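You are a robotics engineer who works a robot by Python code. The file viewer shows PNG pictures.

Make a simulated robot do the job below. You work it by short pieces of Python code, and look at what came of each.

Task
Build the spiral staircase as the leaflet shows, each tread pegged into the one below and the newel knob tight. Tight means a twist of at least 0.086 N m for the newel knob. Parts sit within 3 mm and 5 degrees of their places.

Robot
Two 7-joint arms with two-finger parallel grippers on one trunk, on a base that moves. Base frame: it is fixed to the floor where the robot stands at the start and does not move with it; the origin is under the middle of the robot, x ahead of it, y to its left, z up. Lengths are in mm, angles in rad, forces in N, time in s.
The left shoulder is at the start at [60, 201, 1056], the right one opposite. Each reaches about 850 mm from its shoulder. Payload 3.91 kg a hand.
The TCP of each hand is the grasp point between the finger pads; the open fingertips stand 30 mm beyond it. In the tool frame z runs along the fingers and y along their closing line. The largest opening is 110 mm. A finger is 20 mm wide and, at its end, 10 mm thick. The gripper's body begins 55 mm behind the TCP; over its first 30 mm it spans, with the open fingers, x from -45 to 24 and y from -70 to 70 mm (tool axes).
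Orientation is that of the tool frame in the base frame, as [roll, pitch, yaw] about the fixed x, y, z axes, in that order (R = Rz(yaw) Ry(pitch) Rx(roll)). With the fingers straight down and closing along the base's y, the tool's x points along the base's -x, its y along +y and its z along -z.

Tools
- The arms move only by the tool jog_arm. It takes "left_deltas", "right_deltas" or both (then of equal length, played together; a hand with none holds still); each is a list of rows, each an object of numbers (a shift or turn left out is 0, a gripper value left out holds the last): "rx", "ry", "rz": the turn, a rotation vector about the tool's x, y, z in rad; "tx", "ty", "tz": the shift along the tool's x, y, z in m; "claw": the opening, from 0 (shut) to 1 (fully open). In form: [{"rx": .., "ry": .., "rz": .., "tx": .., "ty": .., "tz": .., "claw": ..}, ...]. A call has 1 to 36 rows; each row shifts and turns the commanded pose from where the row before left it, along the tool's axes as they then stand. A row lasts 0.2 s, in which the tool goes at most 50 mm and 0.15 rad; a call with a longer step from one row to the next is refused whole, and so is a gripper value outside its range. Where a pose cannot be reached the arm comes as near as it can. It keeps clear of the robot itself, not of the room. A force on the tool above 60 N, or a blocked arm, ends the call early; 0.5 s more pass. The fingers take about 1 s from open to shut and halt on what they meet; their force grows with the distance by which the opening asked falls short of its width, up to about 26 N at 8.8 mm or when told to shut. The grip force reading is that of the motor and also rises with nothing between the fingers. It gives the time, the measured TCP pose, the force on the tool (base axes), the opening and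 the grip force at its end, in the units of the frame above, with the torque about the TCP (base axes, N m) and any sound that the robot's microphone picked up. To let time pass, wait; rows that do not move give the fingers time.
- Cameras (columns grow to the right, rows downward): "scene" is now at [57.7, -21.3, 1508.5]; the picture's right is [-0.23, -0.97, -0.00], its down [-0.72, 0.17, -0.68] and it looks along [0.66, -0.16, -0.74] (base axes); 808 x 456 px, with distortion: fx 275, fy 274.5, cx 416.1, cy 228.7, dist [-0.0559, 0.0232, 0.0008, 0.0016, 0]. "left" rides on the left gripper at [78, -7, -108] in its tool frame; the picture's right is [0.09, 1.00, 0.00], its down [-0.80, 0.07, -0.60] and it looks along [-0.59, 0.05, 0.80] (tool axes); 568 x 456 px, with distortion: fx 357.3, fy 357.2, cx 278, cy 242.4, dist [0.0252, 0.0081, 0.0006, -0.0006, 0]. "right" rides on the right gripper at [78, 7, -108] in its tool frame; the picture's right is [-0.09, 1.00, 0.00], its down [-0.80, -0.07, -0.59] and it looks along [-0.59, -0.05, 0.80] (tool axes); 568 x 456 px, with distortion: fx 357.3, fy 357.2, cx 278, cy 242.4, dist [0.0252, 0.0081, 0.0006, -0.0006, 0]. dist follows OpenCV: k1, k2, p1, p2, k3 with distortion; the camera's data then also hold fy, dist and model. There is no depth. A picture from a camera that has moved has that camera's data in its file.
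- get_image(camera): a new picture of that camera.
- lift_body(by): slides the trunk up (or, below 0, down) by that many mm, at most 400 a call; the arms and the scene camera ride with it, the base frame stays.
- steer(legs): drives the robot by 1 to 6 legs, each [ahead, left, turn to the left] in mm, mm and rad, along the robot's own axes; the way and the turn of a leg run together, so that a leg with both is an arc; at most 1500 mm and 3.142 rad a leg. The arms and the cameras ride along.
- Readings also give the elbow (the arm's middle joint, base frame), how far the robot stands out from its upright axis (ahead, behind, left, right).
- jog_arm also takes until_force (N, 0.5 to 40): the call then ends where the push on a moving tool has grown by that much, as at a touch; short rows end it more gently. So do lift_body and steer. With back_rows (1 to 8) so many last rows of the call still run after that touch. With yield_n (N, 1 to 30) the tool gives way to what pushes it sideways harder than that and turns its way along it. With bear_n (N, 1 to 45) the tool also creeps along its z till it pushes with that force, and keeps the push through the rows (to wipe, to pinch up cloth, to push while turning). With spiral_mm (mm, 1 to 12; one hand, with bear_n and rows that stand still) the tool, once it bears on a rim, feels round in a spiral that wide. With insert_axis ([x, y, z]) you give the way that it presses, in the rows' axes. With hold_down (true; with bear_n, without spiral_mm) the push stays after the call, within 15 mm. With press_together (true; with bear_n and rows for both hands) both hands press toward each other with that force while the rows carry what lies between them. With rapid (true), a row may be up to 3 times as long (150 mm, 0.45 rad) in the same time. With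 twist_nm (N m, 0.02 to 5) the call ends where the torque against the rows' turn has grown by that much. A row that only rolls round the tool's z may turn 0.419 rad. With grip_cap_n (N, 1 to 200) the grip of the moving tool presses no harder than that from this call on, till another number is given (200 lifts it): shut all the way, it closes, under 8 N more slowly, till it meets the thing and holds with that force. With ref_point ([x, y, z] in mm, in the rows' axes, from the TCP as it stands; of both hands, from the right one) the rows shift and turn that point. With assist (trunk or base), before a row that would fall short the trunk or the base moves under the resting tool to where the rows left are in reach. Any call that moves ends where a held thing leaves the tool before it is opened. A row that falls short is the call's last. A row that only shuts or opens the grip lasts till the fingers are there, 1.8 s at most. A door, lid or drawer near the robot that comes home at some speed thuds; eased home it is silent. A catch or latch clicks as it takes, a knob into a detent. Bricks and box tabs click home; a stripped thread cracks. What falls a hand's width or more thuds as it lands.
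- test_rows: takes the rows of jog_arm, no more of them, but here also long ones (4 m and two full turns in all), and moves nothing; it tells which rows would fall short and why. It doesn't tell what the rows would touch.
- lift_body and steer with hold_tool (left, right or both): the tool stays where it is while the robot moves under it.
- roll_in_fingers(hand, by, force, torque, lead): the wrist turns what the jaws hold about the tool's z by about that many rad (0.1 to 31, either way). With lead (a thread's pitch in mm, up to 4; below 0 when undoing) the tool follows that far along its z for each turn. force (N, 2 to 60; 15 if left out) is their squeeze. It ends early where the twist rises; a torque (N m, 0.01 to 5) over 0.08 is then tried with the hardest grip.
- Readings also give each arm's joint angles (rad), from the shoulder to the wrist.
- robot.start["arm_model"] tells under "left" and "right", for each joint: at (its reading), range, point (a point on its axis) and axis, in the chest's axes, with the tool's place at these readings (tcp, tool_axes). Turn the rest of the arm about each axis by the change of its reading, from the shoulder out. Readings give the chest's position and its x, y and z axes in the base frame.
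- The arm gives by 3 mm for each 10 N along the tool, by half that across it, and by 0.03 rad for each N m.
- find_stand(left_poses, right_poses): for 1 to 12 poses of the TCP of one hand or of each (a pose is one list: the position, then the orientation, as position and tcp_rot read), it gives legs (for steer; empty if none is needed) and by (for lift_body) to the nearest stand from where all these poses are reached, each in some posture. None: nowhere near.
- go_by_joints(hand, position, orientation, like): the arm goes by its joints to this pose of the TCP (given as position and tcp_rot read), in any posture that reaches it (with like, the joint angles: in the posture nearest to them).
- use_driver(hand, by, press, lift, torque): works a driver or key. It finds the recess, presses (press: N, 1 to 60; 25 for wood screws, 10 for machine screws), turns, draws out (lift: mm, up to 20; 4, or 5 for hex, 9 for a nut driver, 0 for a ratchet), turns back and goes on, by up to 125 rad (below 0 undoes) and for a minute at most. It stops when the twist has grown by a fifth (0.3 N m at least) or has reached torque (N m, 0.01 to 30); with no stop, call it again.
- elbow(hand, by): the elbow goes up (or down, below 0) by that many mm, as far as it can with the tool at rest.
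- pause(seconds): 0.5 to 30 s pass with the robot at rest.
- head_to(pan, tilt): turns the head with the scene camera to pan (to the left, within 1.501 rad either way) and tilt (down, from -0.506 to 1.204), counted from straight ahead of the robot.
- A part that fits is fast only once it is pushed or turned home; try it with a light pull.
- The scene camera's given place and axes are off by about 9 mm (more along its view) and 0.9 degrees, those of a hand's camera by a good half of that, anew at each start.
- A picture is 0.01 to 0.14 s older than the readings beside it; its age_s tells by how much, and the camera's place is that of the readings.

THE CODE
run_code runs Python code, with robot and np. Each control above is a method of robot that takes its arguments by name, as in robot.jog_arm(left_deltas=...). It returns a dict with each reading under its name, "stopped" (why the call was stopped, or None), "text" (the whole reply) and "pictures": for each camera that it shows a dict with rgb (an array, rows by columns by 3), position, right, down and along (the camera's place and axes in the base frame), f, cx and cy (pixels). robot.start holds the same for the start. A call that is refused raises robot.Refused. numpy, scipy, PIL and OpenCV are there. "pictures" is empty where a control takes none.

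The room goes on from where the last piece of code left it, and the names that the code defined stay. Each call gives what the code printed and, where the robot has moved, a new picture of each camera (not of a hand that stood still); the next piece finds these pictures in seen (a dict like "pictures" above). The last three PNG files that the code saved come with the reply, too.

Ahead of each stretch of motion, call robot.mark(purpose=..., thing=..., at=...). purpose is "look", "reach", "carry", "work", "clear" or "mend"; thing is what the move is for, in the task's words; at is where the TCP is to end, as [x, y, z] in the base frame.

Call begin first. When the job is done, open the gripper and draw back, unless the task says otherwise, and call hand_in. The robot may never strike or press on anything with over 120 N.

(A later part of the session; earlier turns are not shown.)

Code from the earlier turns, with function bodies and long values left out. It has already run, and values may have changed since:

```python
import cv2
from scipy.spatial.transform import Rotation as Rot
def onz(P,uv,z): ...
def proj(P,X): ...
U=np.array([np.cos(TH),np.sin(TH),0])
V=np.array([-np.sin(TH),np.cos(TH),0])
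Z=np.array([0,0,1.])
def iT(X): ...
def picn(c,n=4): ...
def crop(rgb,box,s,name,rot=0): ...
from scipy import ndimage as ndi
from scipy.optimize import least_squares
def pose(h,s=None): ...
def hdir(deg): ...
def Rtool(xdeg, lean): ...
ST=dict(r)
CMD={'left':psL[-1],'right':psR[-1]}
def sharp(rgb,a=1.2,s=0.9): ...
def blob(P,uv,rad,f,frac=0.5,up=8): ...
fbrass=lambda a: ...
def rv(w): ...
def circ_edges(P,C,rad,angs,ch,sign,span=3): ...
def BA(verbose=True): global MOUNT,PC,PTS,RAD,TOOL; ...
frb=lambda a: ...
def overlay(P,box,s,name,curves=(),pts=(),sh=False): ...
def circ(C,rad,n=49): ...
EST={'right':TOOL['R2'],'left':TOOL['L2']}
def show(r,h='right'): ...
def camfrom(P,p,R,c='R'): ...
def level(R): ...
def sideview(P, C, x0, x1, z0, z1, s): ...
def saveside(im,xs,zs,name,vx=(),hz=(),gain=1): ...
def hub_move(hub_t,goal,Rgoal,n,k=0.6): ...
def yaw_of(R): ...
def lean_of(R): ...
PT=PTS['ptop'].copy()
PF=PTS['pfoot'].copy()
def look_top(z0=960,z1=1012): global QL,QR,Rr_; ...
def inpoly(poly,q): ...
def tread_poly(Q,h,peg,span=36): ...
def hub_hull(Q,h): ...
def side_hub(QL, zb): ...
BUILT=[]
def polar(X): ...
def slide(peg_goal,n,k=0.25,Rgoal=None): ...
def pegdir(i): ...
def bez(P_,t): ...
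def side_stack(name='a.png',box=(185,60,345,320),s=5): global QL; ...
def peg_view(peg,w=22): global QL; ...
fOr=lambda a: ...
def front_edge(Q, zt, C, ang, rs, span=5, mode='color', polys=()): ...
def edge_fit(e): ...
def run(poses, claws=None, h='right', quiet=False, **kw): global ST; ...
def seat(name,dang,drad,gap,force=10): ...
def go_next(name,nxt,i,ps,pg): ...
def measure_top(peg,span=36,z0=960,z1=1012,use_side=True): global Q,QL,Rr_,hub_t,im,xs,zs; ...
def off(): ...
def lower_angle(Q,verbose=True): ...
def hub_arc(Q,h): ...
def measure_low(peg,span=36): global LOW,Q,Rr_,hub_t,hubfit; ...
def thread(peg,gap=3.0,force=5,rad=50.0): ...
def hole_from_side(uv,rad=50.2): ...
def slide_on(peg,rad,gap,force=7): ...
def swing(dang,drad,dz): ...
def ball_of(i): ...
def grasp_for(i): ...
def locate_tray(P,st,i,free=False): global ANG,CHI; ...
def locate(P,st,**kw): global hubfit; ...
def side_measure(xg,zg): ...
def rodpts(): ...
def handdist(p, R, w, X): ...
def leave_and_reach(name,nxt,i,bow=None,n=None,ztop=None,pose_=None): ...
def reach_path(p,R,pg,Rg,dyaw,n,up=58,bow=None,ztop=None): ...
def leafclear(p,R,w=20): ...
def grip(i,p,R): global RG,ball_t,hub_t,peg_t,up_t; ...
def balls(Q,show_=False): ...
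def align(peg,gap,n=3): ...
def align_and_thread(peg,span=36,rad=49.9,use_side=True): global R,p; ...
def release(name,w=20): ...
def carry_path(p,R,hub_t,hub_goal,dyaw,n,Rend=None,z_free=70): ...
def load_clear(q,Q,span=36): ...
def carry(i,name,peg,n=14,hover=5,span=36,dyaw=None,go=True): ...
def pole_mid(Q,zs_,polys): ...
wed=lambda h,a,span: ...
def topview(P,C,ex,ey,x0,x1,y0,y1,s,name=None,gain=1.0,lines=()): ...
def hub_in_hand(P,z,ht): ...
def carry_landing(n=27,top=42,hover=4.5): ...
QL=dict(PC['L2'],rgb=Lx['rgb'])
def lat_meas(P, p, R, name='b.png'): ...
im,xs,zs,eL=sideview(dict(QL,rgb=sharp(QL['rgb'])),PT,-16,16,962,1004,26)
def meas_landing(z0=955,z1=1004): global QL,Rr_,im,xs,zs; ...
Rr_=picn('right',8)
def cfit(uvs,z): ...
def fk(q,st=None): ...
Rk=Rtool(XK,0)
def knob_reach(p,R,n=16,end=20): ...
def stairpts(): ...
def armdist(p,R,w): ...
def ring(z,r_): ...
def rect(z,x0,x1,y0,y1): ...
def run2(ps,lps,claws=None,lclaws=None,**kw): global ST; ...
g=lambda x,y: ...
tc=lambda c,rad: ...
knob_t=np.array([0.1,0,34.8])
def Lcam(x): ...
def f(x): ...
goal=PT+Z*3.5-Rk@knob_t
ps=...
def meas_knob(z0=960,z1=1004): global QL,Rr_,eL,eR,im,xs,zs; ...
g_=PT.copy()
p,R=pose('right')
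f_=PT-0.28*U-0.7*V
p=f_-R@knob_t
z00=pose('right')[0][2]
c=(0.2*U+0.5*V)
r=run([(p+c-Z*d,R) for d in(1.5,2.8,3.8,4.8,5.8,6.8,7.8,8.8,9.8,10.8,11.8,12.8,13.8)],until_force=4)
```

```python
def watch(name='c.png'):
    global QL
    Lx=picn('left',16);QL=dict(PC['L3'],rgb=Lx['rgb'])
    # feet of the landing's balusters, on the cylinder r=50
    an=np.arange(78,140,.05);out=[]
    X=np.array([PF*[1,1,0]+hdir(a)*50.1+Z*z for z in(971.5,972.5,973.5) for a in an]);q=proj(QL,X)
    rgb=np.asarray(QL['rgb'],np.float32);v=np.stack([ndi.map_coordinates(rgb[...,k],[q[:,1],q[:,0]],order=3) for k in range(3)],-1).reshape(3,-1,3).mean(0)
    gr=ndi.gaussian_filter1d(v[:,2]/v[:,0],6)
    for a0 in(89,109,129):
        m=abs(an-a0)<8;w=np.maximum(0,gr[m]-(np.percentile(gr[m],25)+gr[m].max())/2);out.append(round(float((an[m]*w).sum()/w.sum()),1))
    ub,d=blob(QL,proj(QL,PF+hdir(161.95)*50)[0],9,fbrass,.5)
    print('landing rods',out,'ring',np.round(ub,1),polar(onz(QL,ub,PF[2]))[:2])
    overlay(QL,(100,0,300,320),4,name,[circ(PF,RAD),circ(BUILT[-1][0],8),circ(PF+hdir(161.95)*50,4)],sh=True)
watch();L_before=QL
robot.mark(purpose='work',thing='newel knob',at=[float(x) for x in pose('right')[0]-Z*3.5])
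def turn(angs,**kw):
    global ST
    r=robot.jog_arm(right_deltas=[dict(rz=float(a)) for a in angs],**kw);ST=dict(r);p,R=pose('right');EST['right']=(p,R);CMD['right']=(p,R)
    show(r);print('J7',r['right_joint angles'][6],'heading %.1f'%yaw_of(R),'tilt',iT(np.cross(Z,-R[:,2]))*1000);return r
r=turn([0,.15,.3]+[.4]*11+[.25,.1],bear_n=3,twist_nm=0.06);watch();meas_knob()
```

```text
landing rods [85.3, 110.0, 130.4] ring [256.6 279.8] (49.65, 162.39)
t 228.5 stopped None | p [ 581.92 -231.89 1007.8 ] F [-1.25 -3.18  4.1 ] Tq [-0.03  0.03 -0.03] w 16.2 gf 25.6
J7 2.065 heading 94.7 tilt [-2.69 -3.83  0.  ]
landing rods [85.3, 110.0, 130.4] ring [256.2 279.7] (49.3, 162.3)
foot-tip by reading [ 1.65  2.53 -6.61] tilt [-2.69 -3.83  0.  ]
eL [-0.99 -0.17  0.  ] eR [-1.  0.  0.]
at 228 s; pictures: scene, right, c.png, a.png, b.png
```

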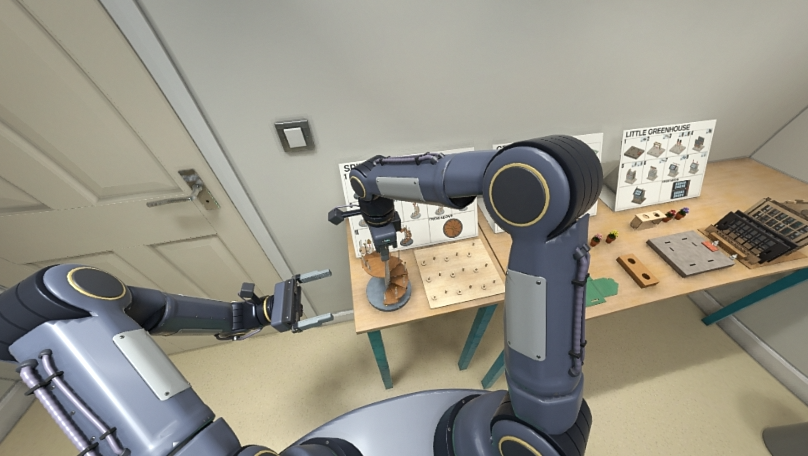

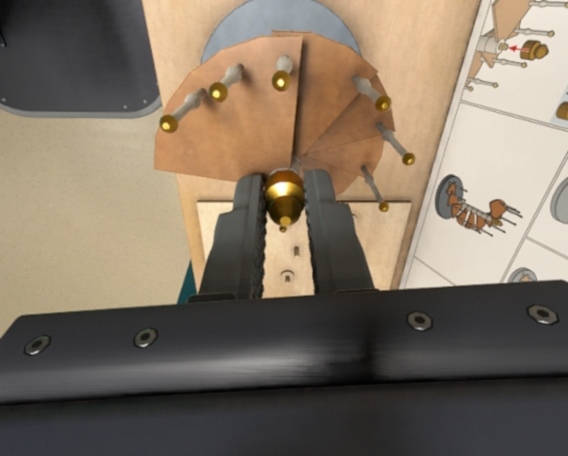

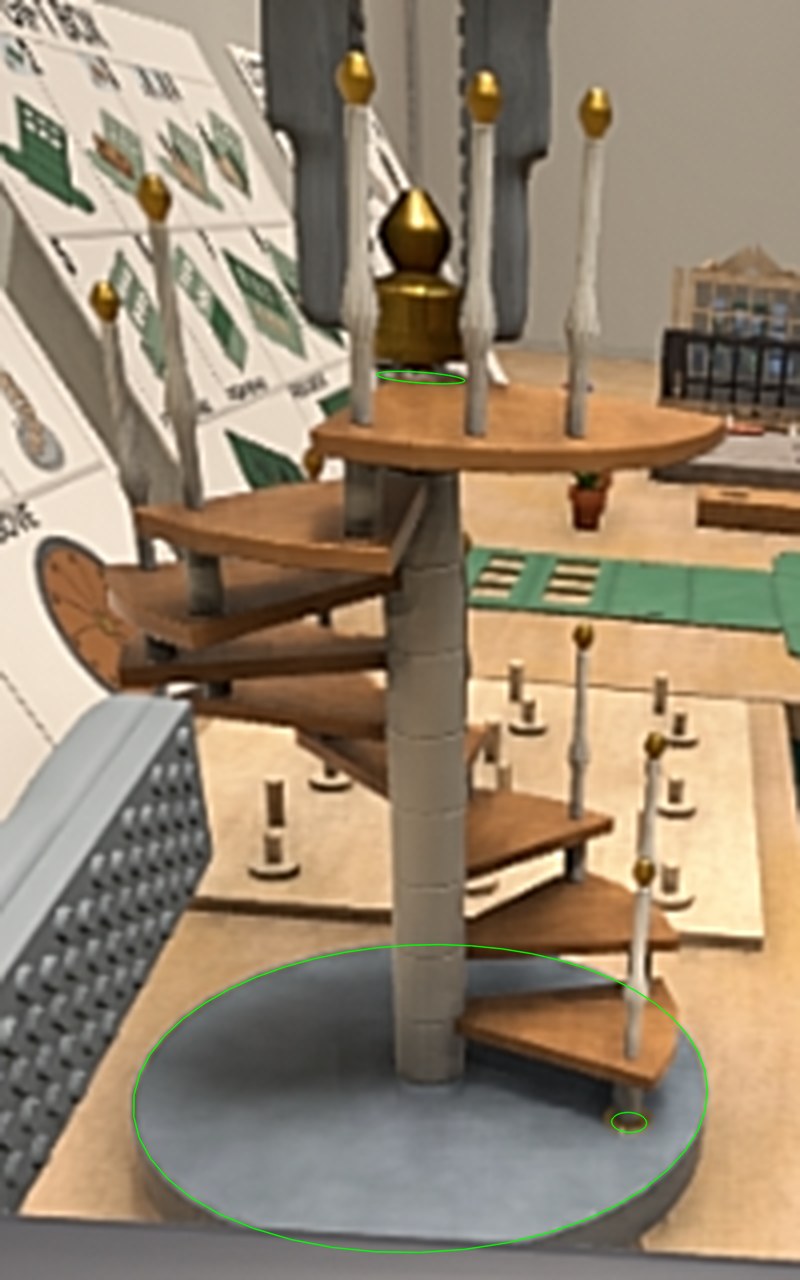

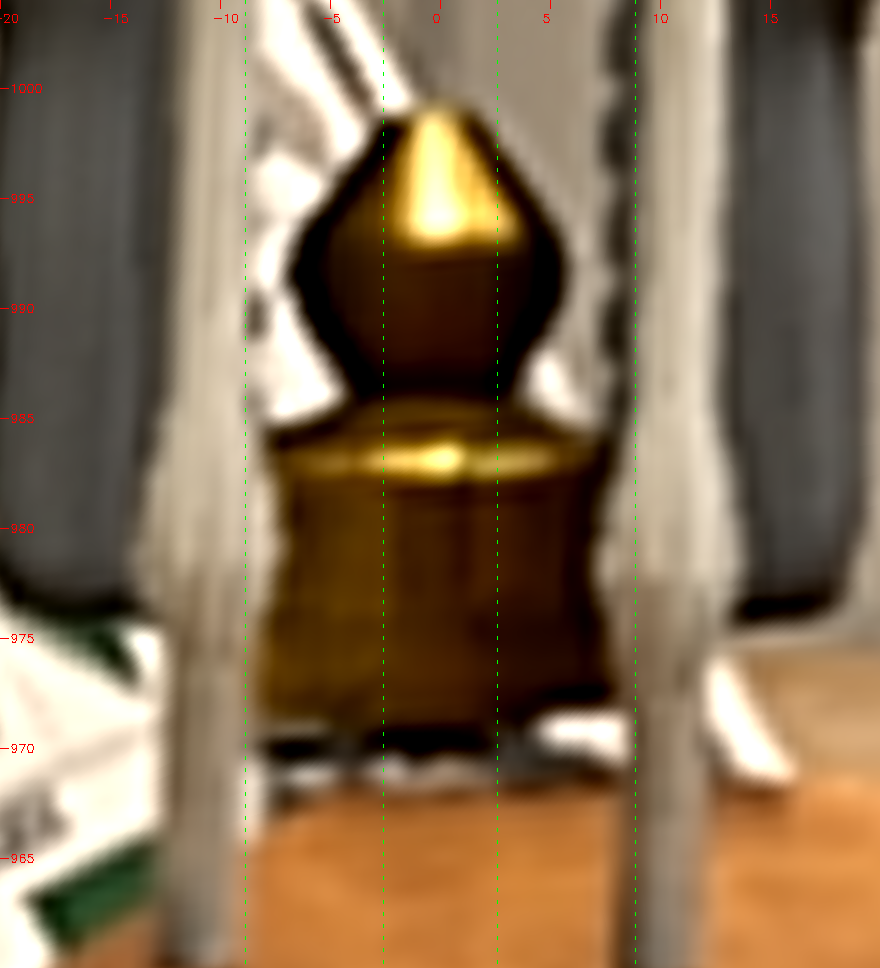

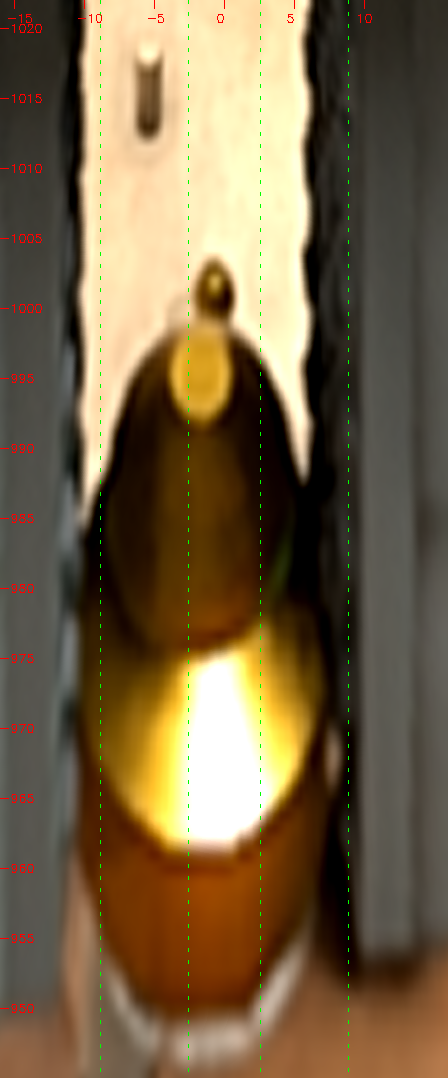

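```python
def knob_in_hand(P,ztop):
    Q=camfrom(P,np.zeros(3),np.eye(3));q=proj(Q,np.array([0,0,ztop]))[0]
    overlay(Q,(245,160,325,245),10,'b.png',[tc((0,0,ztop+26.6),8.85),tc((0,0,ztop+15),8.85),tc((0,0,ztop),2.1)],sh=True)
    ub,d=blob(P,q,8,lambda a:a[...,0]+a[...,1],.6);print('top px',np.round(ub,1),round(d,1),'in tool',onz(Q,ub,ztop))
knob_in_hand(Rr_,8.2)
crop(sharp(QL['rgb']),(160,20,250,110),10,'a.png')
r=robot.pause(seconds=0.5) if False else None
print(ST['text'])
```

```text
top px [286.7 223.1] 12.3 in tool [-1.03  0.69  8.2 ]
clock: 228.5
left_position: [523.0, 84.8, 937.7]
left_tcp_rot: [-0.011, -1.427, 1.864]
left_wrist_force: [0.7, -0.2, 0.2]
left_torque: [-0.01, -0.03, -0.03]
left_grip_width: 109.9
left_grasp_force: 0.1
left_joint angles: [0.466, 0.958, 0.016, 1.796, 1.066, 1.532, 0.349]
left_elbow: [344.0, 303.7, 1198.5]
right_position: [623.7, -58.3, 1007.8]
right_tcp_rot: [3.138, 0.003, 1.939]
right_wrist_force: [-0.3, -3.4, 4.1]
right_torque: [-0.04, 0.02, -0.03]
right_grip_width: 16.2
right_grasp_force: 25.6
right_joint angles: [-0.56, 0.649, -0.138, 1.541, -0.262, 1.121, 2.065]
right_elbow: [437.4, -273.4, 1345.2]
right joints allow a turn about the tool's z of: [1.92, -5.585]
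trunk travel left (down, up): [-501.0, 89.0]
robot x, y, heading: [161.3, -156.4, 0.286]
stands out: [529.0, 287.0, 457.0, 297.0]
chest position: [161.1, -153.5, 1058.1]
chest axes: [[0.96, 0.2801, -0.0018], [-0.2801, 0.96, -0.0005], [0.0016, 0.001, 1.0]]
head pan, tilt: [-0.237, 0.827]
at 228 s; pictures: b.png, a.png
```

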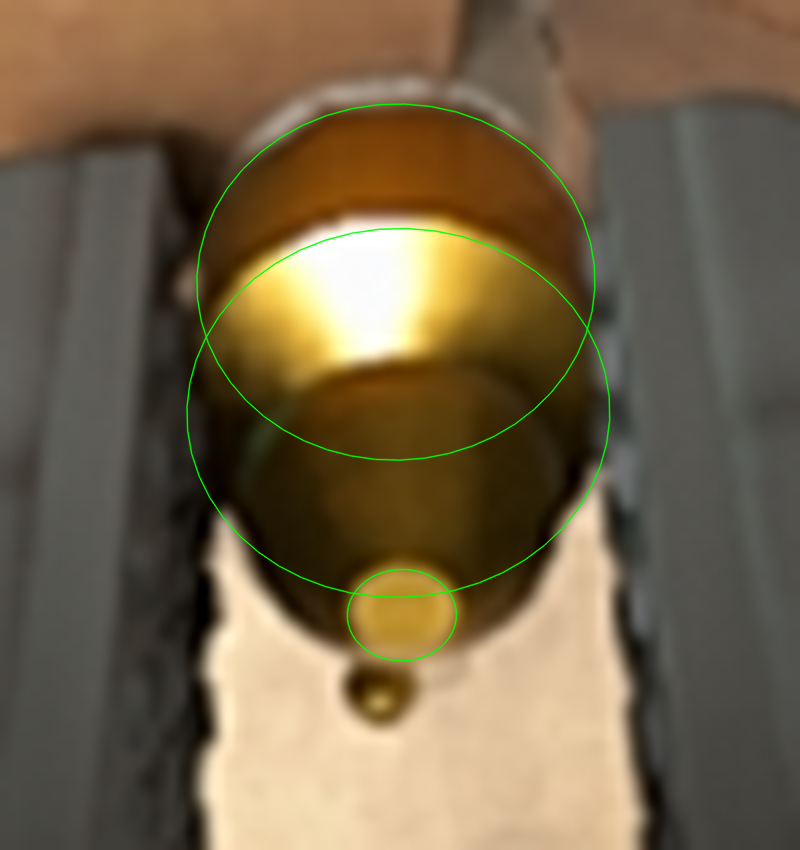

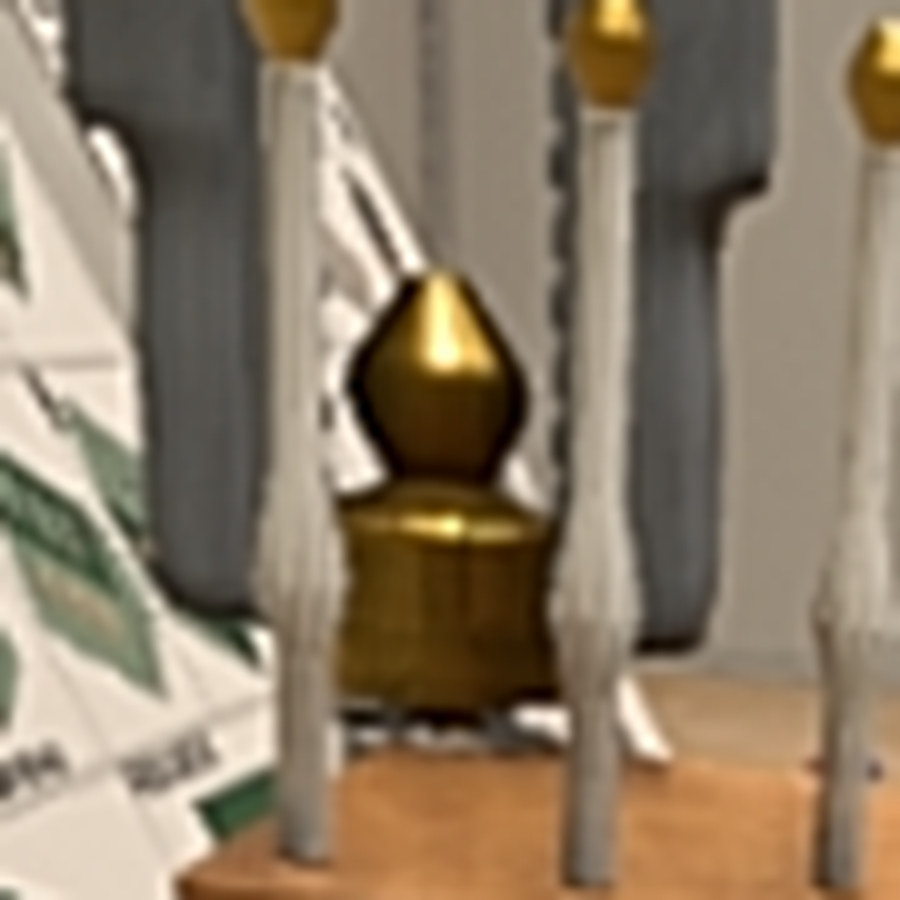

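```python
p,R=EST['right'];q=p-0.4*U-1.2*V+0.5*Z
r=run([(q,R)])
r=robot.roll_in_fingers(hand='right',by=14,force=15,torque=0.05,lead=0.8);ST=dict(r);show(r);print(r['text'][:600]);print(r['right_joint angles'])
watch();meas_knob()
```

```text
t 228.9 stopped None | p [ 580.81 -234.59 1005.6 ] F [-0.04 -1.55  3.3 ] Tq [-0.04  0.05  0.01] w 16.2 gf 26.2
read-aim [-0.71 -1.5  -2.7 ] [ 1.99  0.16 -2.  ] read-cmd [-0.71 -1.5  -2.7 ] [ 1.99  0.16 -2.  ]
t 275.6 stopped None | p [ 581.09 -233.63 1005.5 ] F [0.02 0.41 0.2 ] Tq [-0.02  0.04  0.  ] w 27.9 gf 0.0
['fingers rolled: 13.998', 'strokes: 6']
clock: 275.6
left_position: [523.1, 85.3, 937.4]
left_tcp_rot: [-0.009, -1.427, 1.862]
left_wrist_force: [0.2, -0.6, -0.7]
left_mean force: [0.2, -0.12, 0.14]
left_torque: [0.0, 0.02, -0.03]
left_grip_width: 109.9
left_grasp_force: 0.0
left_joint angles: [0.466, 0.956, 0.016, 1.798, 1.066, 1.532, 0.349]
left_elbow: [344.8, 301.6, 1200.6]
right_position: [623.4, -60.2, 1005.5]
right_tcp_rot: [-3.137, -0.004, 0.505]
right_wrist_force: [-0.1, 0.4, 0.2]
right_mean force: [-0.05, -0.36, 0.03]
right_torque: [-0.03, 0.03, 0.0]
right_grip_width: 27.9
right_grasp_force: 0.0
right_joint angles: [-1.084,
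[-1.084, 0.892, -1.021, 1.548, 0.433, 1.154, 2.967]
landing rods [85.3, 111.5, 131.9] ring [256.9 279.9] (49.94, 162.33)
foot-tip by reading [ 0.9   0.99 -8.91] tilt [ 5.35 -2.91  0.  ]
eL [-0.99 -0.17  0.  ] eR [-0.15  0.99  0.  ]
at 276 s; pictures: scene, right, c.png, a.png, b.png
```

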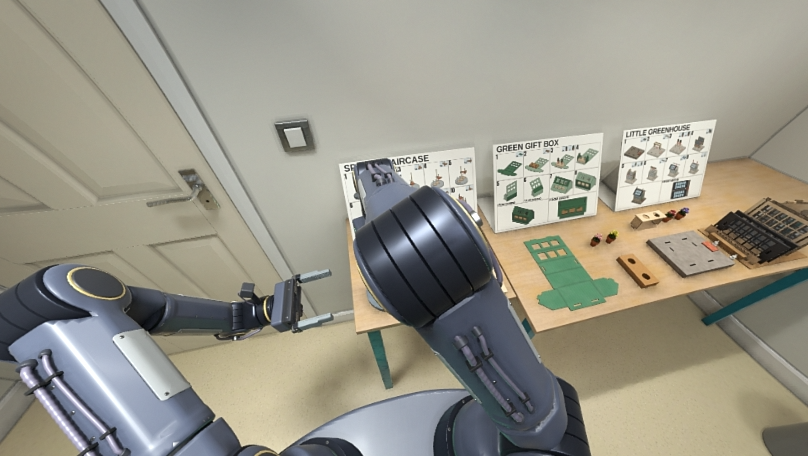

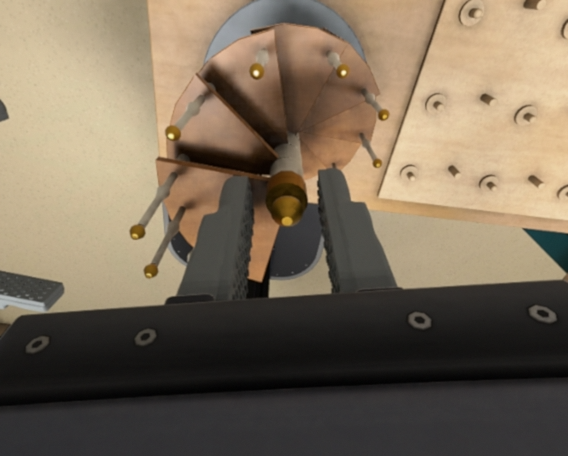

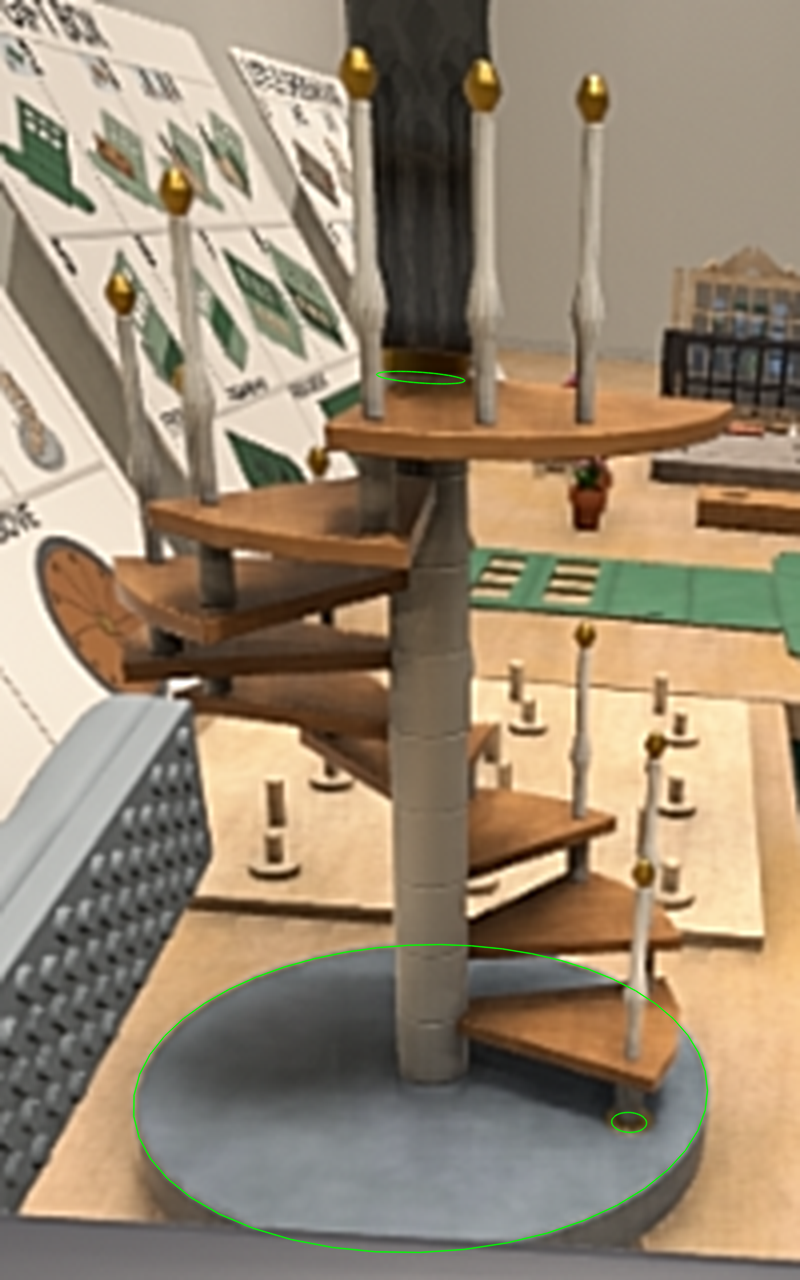

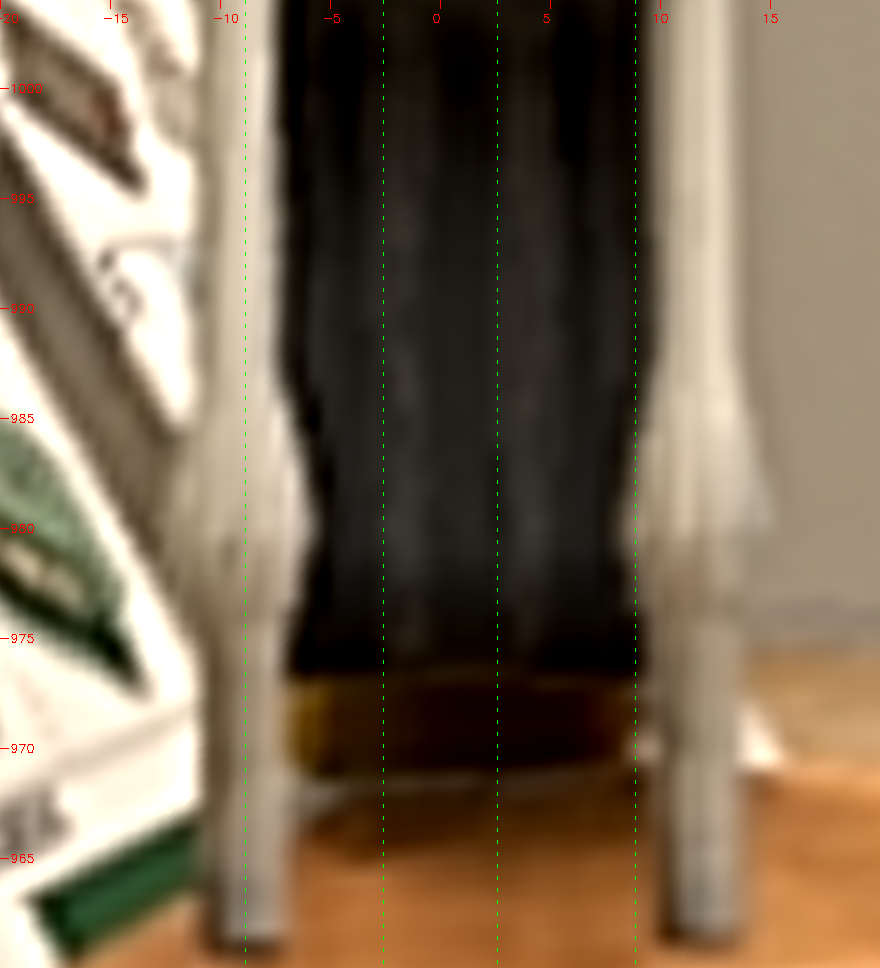

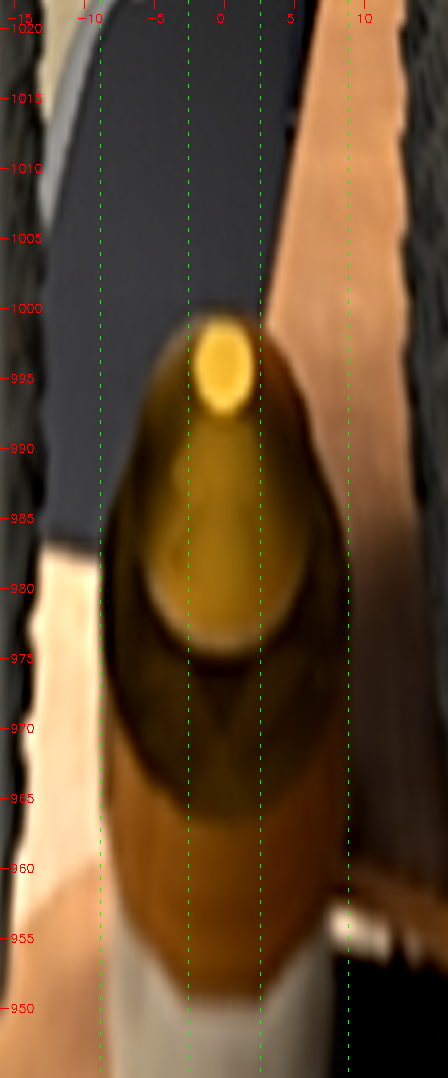

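```python
r=turn([-.15,-.35]+[-.4]*7+[-.25,-.1]);print(r['right_joint angles'])
Rr_=picn('right',8);knob_in_hand(Rr_,7.4)
p,R=pose('right');off_=iT(p-PT)[:2];print(off_)
if np.hypot(*(off_-[.6,.6]))<2.0:
    r=robot.roll_in_fingers(hand='right',by=2.4,force=20,torque=0.13,lead=1.0);ST=dict(r);show(r);print(r['right_joint angles'])
watch();meas_knob()
```

```text
t 278.2 stopped None | p [ 580.68 -233.61 1003.5 ] F [ 0.4  -0.43  0.5 ] Tq [ 0.04 -0.02 -0.04] w 27.9 gf 0.0
J7 -0.164 heading -138.2 tilt [ 4.52 -2.67  0.  ]
[-0.559, 0.648, -0.143, 1.552, -0.255, 1.107, -0.164]
top px [280.8 226.5] 9.6 in tool [-1.85 -1.69  7.4 ]
[0.29 0.8 ]
t 285.4 stopped None | p [ 579.46 -235.65 1004.  ] F [0.15 0.16 0.3 ] Tq [-0.03  0.02 -0.01] w 27.9 gf 0.1
['fingers rolled: 2.409', 'strokes: 2']
[-0.89, 0.73, -0.653, 1.559, 0.106, 1.082, 1.967]
landing rods [86.5, 113.3, 133.8] ring [256.7 280.1] (49.97, 161.87)
foot-tip by reading [ -0.67  -0.89 -10.41] tilt [ 7.24 -7.42  0.  ]
eL [-0.99 -0.17  0.  ] eR [-0.99  0.16  0.  ]
at 285 s; pictures: scene, right, c.png, a.png, b.png
```

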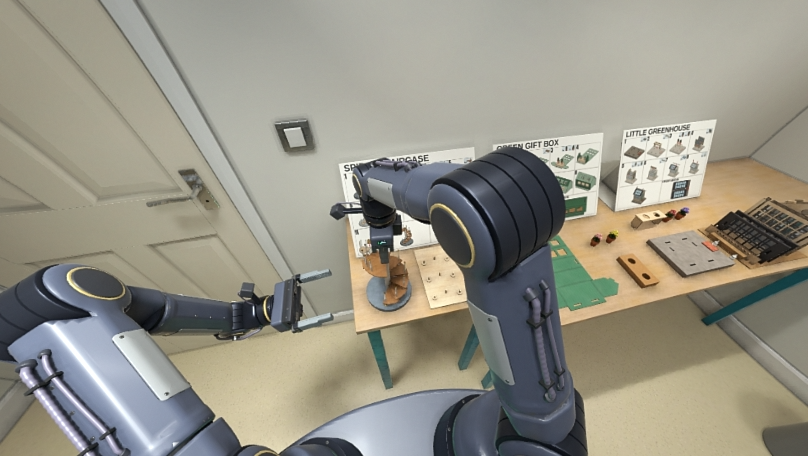

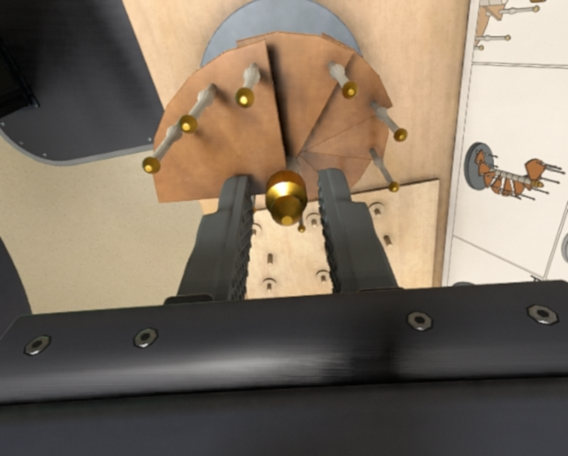

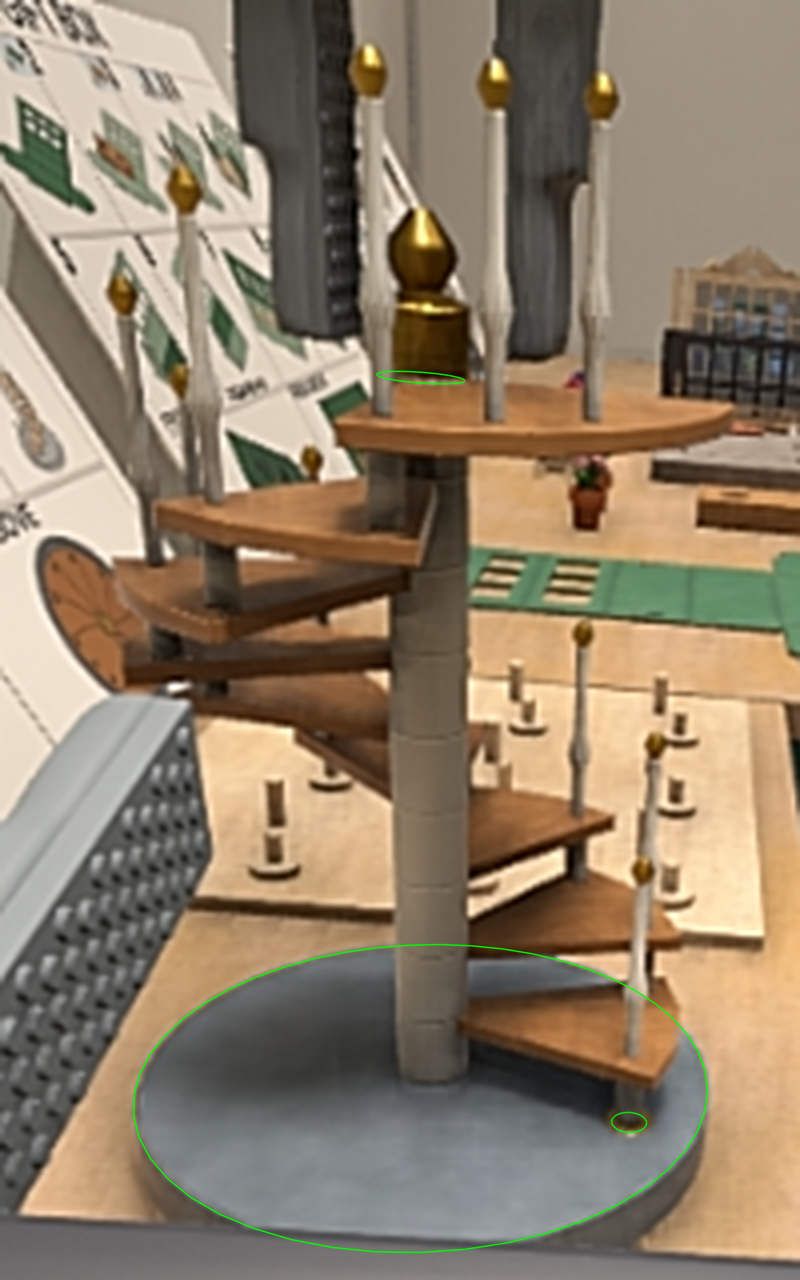

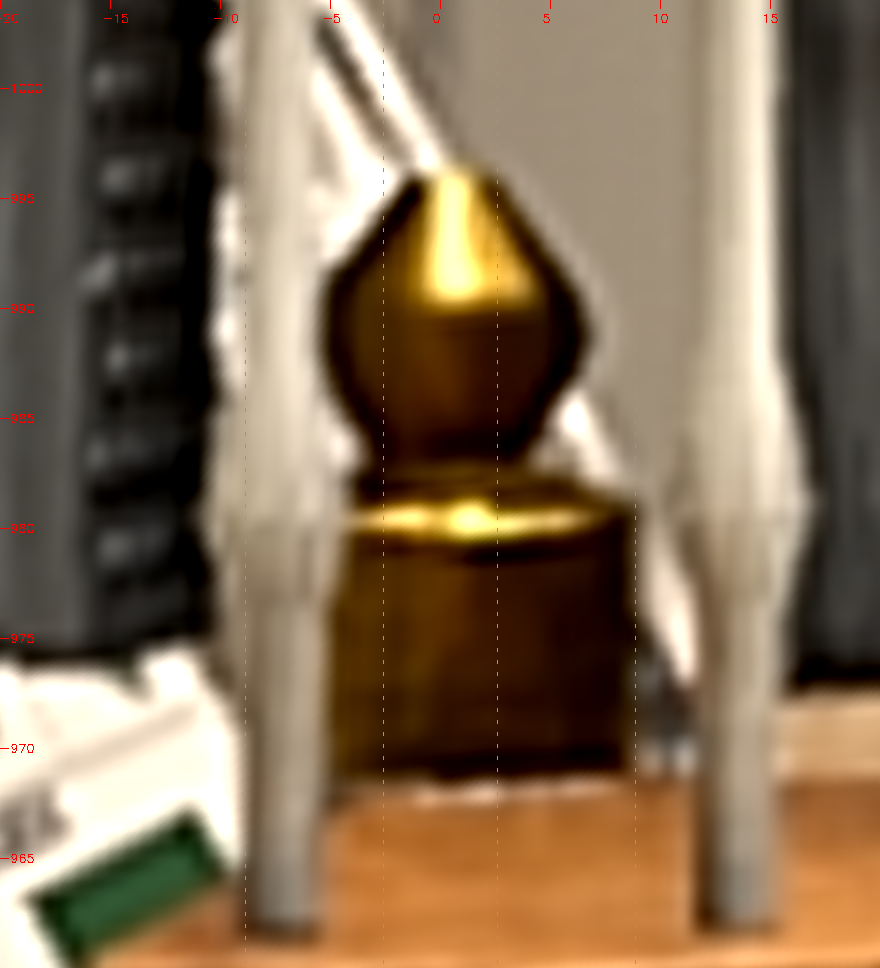

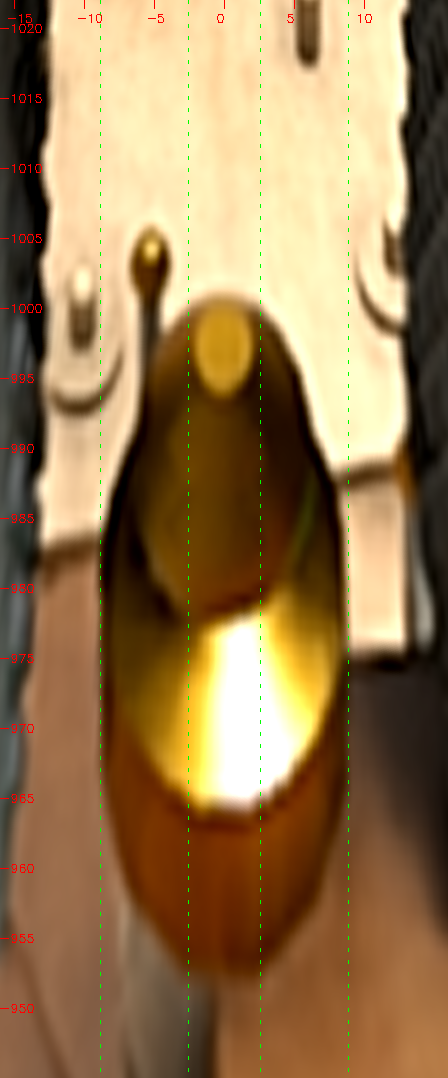

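```python
print(ST['text'][-500:])
def fit_top(P,st=None,name='b.png',ktop=996.1):
    p0,R0=pose('right',st);Q=camfrom(P,p0,R0)
    zs_=[815.4+17.0*(i+1) for i in range(9)];an=[161.95+36*i for i in range(9)]
    items=[(i,an[i],zs_[i]+44.8) for i in range(9)]+[(8,an[8]+20.3,zs_[8]+44.8),(8,an[8]+40.6,zs_[8]+44.8)]
    rgb=np.asarray(P['rgb'],np.float32);sc_=cv2.GaussianBlur(fbrass(rgb),(0,0),2.0);obs=[]
    for i,a,z in items:
        b=PF*[1,1,0]+hdir(a+1.5)*50.2+Z*z;q=proj(Q,b)[0];x,y=int(q[0]),int(q[1]);w=13
        if not(20<x<548 and 20<y<275): continue
        sub=sc_[y-w:y+w+1,x-w:x+w+1];j,k=np.unravel_index(np.argmax(sub),sub.shape)
        try: ub,d=blob(P,(x-w+k,y-w+j),int(7+700/np.linalg.norm(b-Q['position'])),fbrass,.55)
        except Exception: continue
        dexp=5.4*357/((b-Q['position'])@Q['along'])
        if .7<d/dexp<1.35 and np.hypot(*(np.array(ub)-q))<13: obs.append((i,a,z,np.array(ub)))
    rim=circ_edges(Q,PF,RAD,np.arange(0,360,3.),frb,1,4)
    rim=np.array([q for q in rim if q[1]<75 and rgb[int(q[1])+4,int(q[0]),2]>rgb[int(q[1])+4,int(q[0]),0]*.95]).reshape(-1,2)
    def f(x):
        C=camfrom(P,p0+x[:3],rv(x[3:])@R0)
        return np.r_[x[:3]/1.0,x[3:]/2.0,[(np.hypot(*(onz(C,q,PF[2])-PF)[:2])-RAD)/.7 for q in rim],[(np.hypot(*(onz(C,u_,z)-PF)[:2])-50.2)/.6 for i,a,z,u_ in obs]]
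    s=least_squares(f,np.zeros(6),loss='soft_l1');C=camfrom(P,p0+s.x[:3],rv(s.x[3:])@R0)
    print('fit-read',iT(s.x[:3]),iT(s.x[3:]),'rim',len(rim))
    for i,a,z,u_ in obs: r_,b,_=polar(onz(C,u_,z));print(i+1,'r %.1f'%r_,'angle %.1f'%b,'off %.1f'%((b-a+180)%360-180))
    overlay(C,(120,0,430,260),4,name,[circ(PF,RAD),circ(np.r_[PF[:2],ktop],2.1)]+[circ(PF*[1,1,0]+hdir(a)*50.2+Z*z,2.7) for i,a,z in items],list(rim)+[o[3] for o in obs]);return C
C=fit_top(picn('right',12))
```

```text
que: [-0.03, 0.01, -0.01]
right_grip_width: 27.9
right_grasp_force: 0.1
right_joint angles: [-0.89, 0.73, -0.653, 1.559, 0.106, 1.082, 1.967]
right_elbow: [385.6, -216.2, 1353.6]
trunk travel left (down, up): [-501.0, 89.0]
robot x, y, heading: [161.3, -156.3, 0.286]
stands out: [528.0, 287.0, 457.0, 298.0]
chest position: [162.4, -152.5, 1056.8]
chest axes: [[0.96, 0.2801, -0.0021], [-0.2801, 0.96, -0.0009], [0.0017, 0.0014, 1.0]]
head pan, tilt: [-0.237, 0.827]
fingers rolled: 2.409
strokes: 2
fit-read [0.05 0.55 0.95] [ 1.42 -0.21  0.  ] rim 21
2 r 47.8 angle 203.0 off 5.0
7 r 50.4 angle 20.3 off 2.3
8 r 50.1 angle 56.6 off 2.7
9 r 50.2 angle 92.4 off 2.5
9 r 50.4 angle 112.1 off 1.9
9 r 50.4 angle 132.3 off 1.8
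at 285 s; pictures: b.png
```

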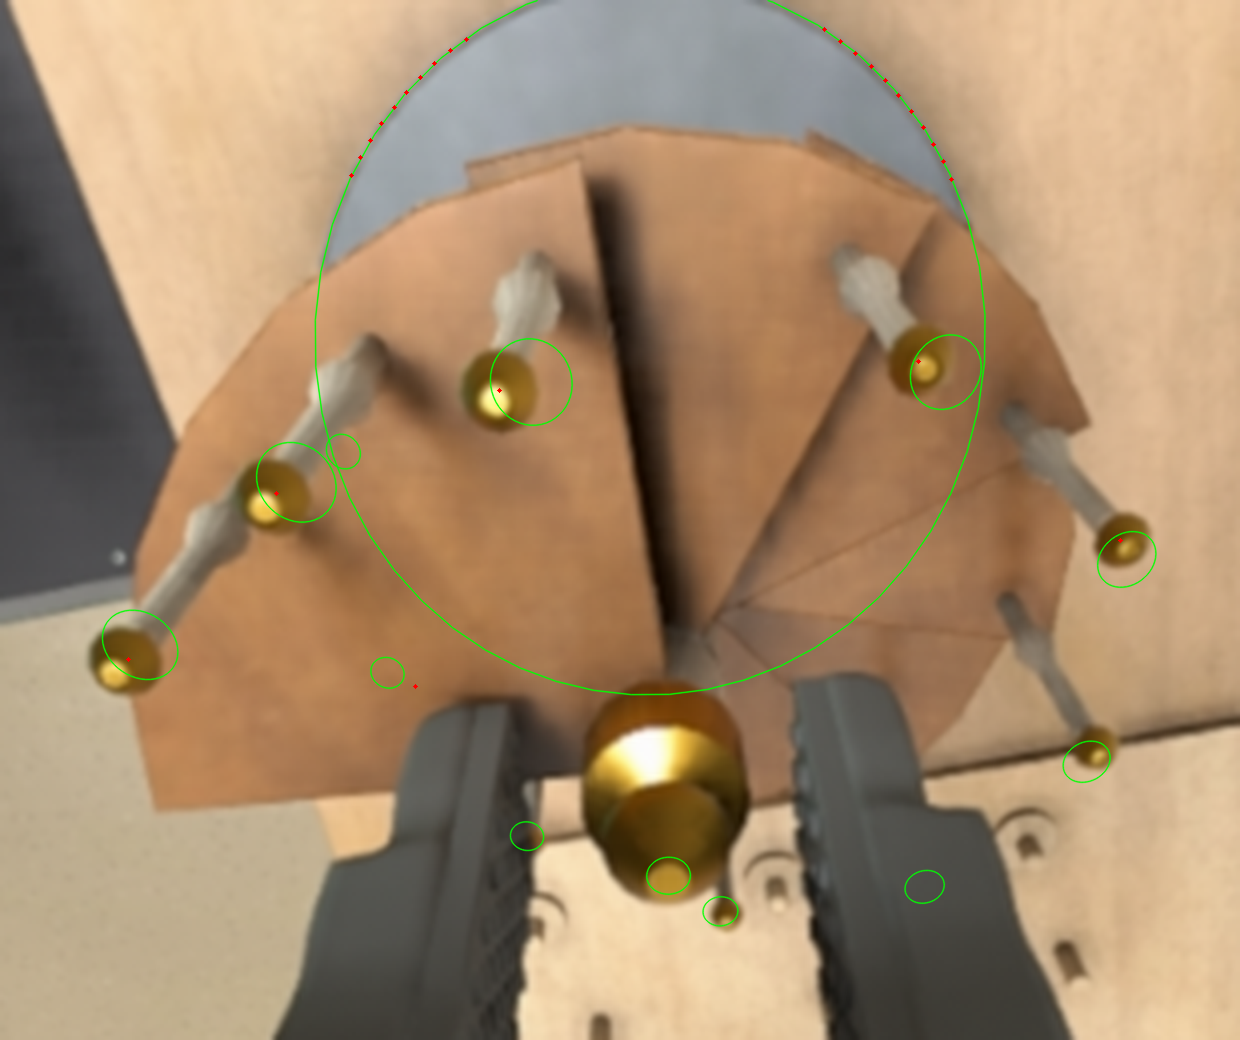

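```python
p,R=pose('right');Rv=Rtool(yaw_of(R),0);w=Rot.from_matrix(R.T@Rv).as_rotvec()*.8
rows=[dict(rx=float(w[0]),ry=float(w[1]),rz=-.14)]+[dict(rz=a) for a in[-.35]+[-.4]*6+[-.25,-.08]]+[dict(claw=0.0)]
r=robot.jog_arm(right_deltas=rows);ST=dict(r);show(r);print(r['right_joint angles'])
F=iT(r['right_wrist_force'])
if r['stopped'] is None and np.hypot(*F[:2])<5:
    r=turn([.05]+[.1]*14+[.05,0,0,0],twist_nm=0.12);print(r['text'][-350:])
watch();meas_knob()
```

```text
t 288.5 stopped None | p [ 581.   -234.64 1003.4 ] F [ 0.07 -0.12 -0.8 ] Tq [-0.03  0.02  0.  ] w 16.8 gf 25.9
[-0.382, 0.648, 0.117, 1.546, -0.417, 1.155, -0.855]
t 292.4 stopped None | p [ 580.81 -235.31 1004.2 ] F [ 1.22  0.27 -0.3 ] Tq [-0.05 -0.07 -0.02] w 16.8 gf 25.8
J7 0.496 heading -177.6 tilt [-1.63  0.93  0.  ]
]
right joints allow a turn about the tool's z of: [3.491, -4.014]
trunk travel left (down, up): [-501.0, 89.0]
robot x, y, heading: [161.3, -156.4, 0.286]
stands out: [523.0, 287.0, 457.0, 297.0]
chest position: [162.7, -152.6, 1056.8]
chest axes: [[0.96, 0.28, -0.0023], [-0.28, 0.96, -0.0007], [0.002, 0.0014, 1.0]]
head pan, tilt: [-0.237, 0.827]
landing rods [87.0, 114.5, 135.1] ring [256.2 280.1] (49.55, 161.64)
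foot-tip by reading [  0.28  -0.97 -10.21] tilt [-1.63  0.93  0.  ]
eL [-0.99 -0.17  0.  ] eR [-0.02 -1.    0.  ]
at 292 s; pictures: scene, right, c.png, a.png, b.png
```

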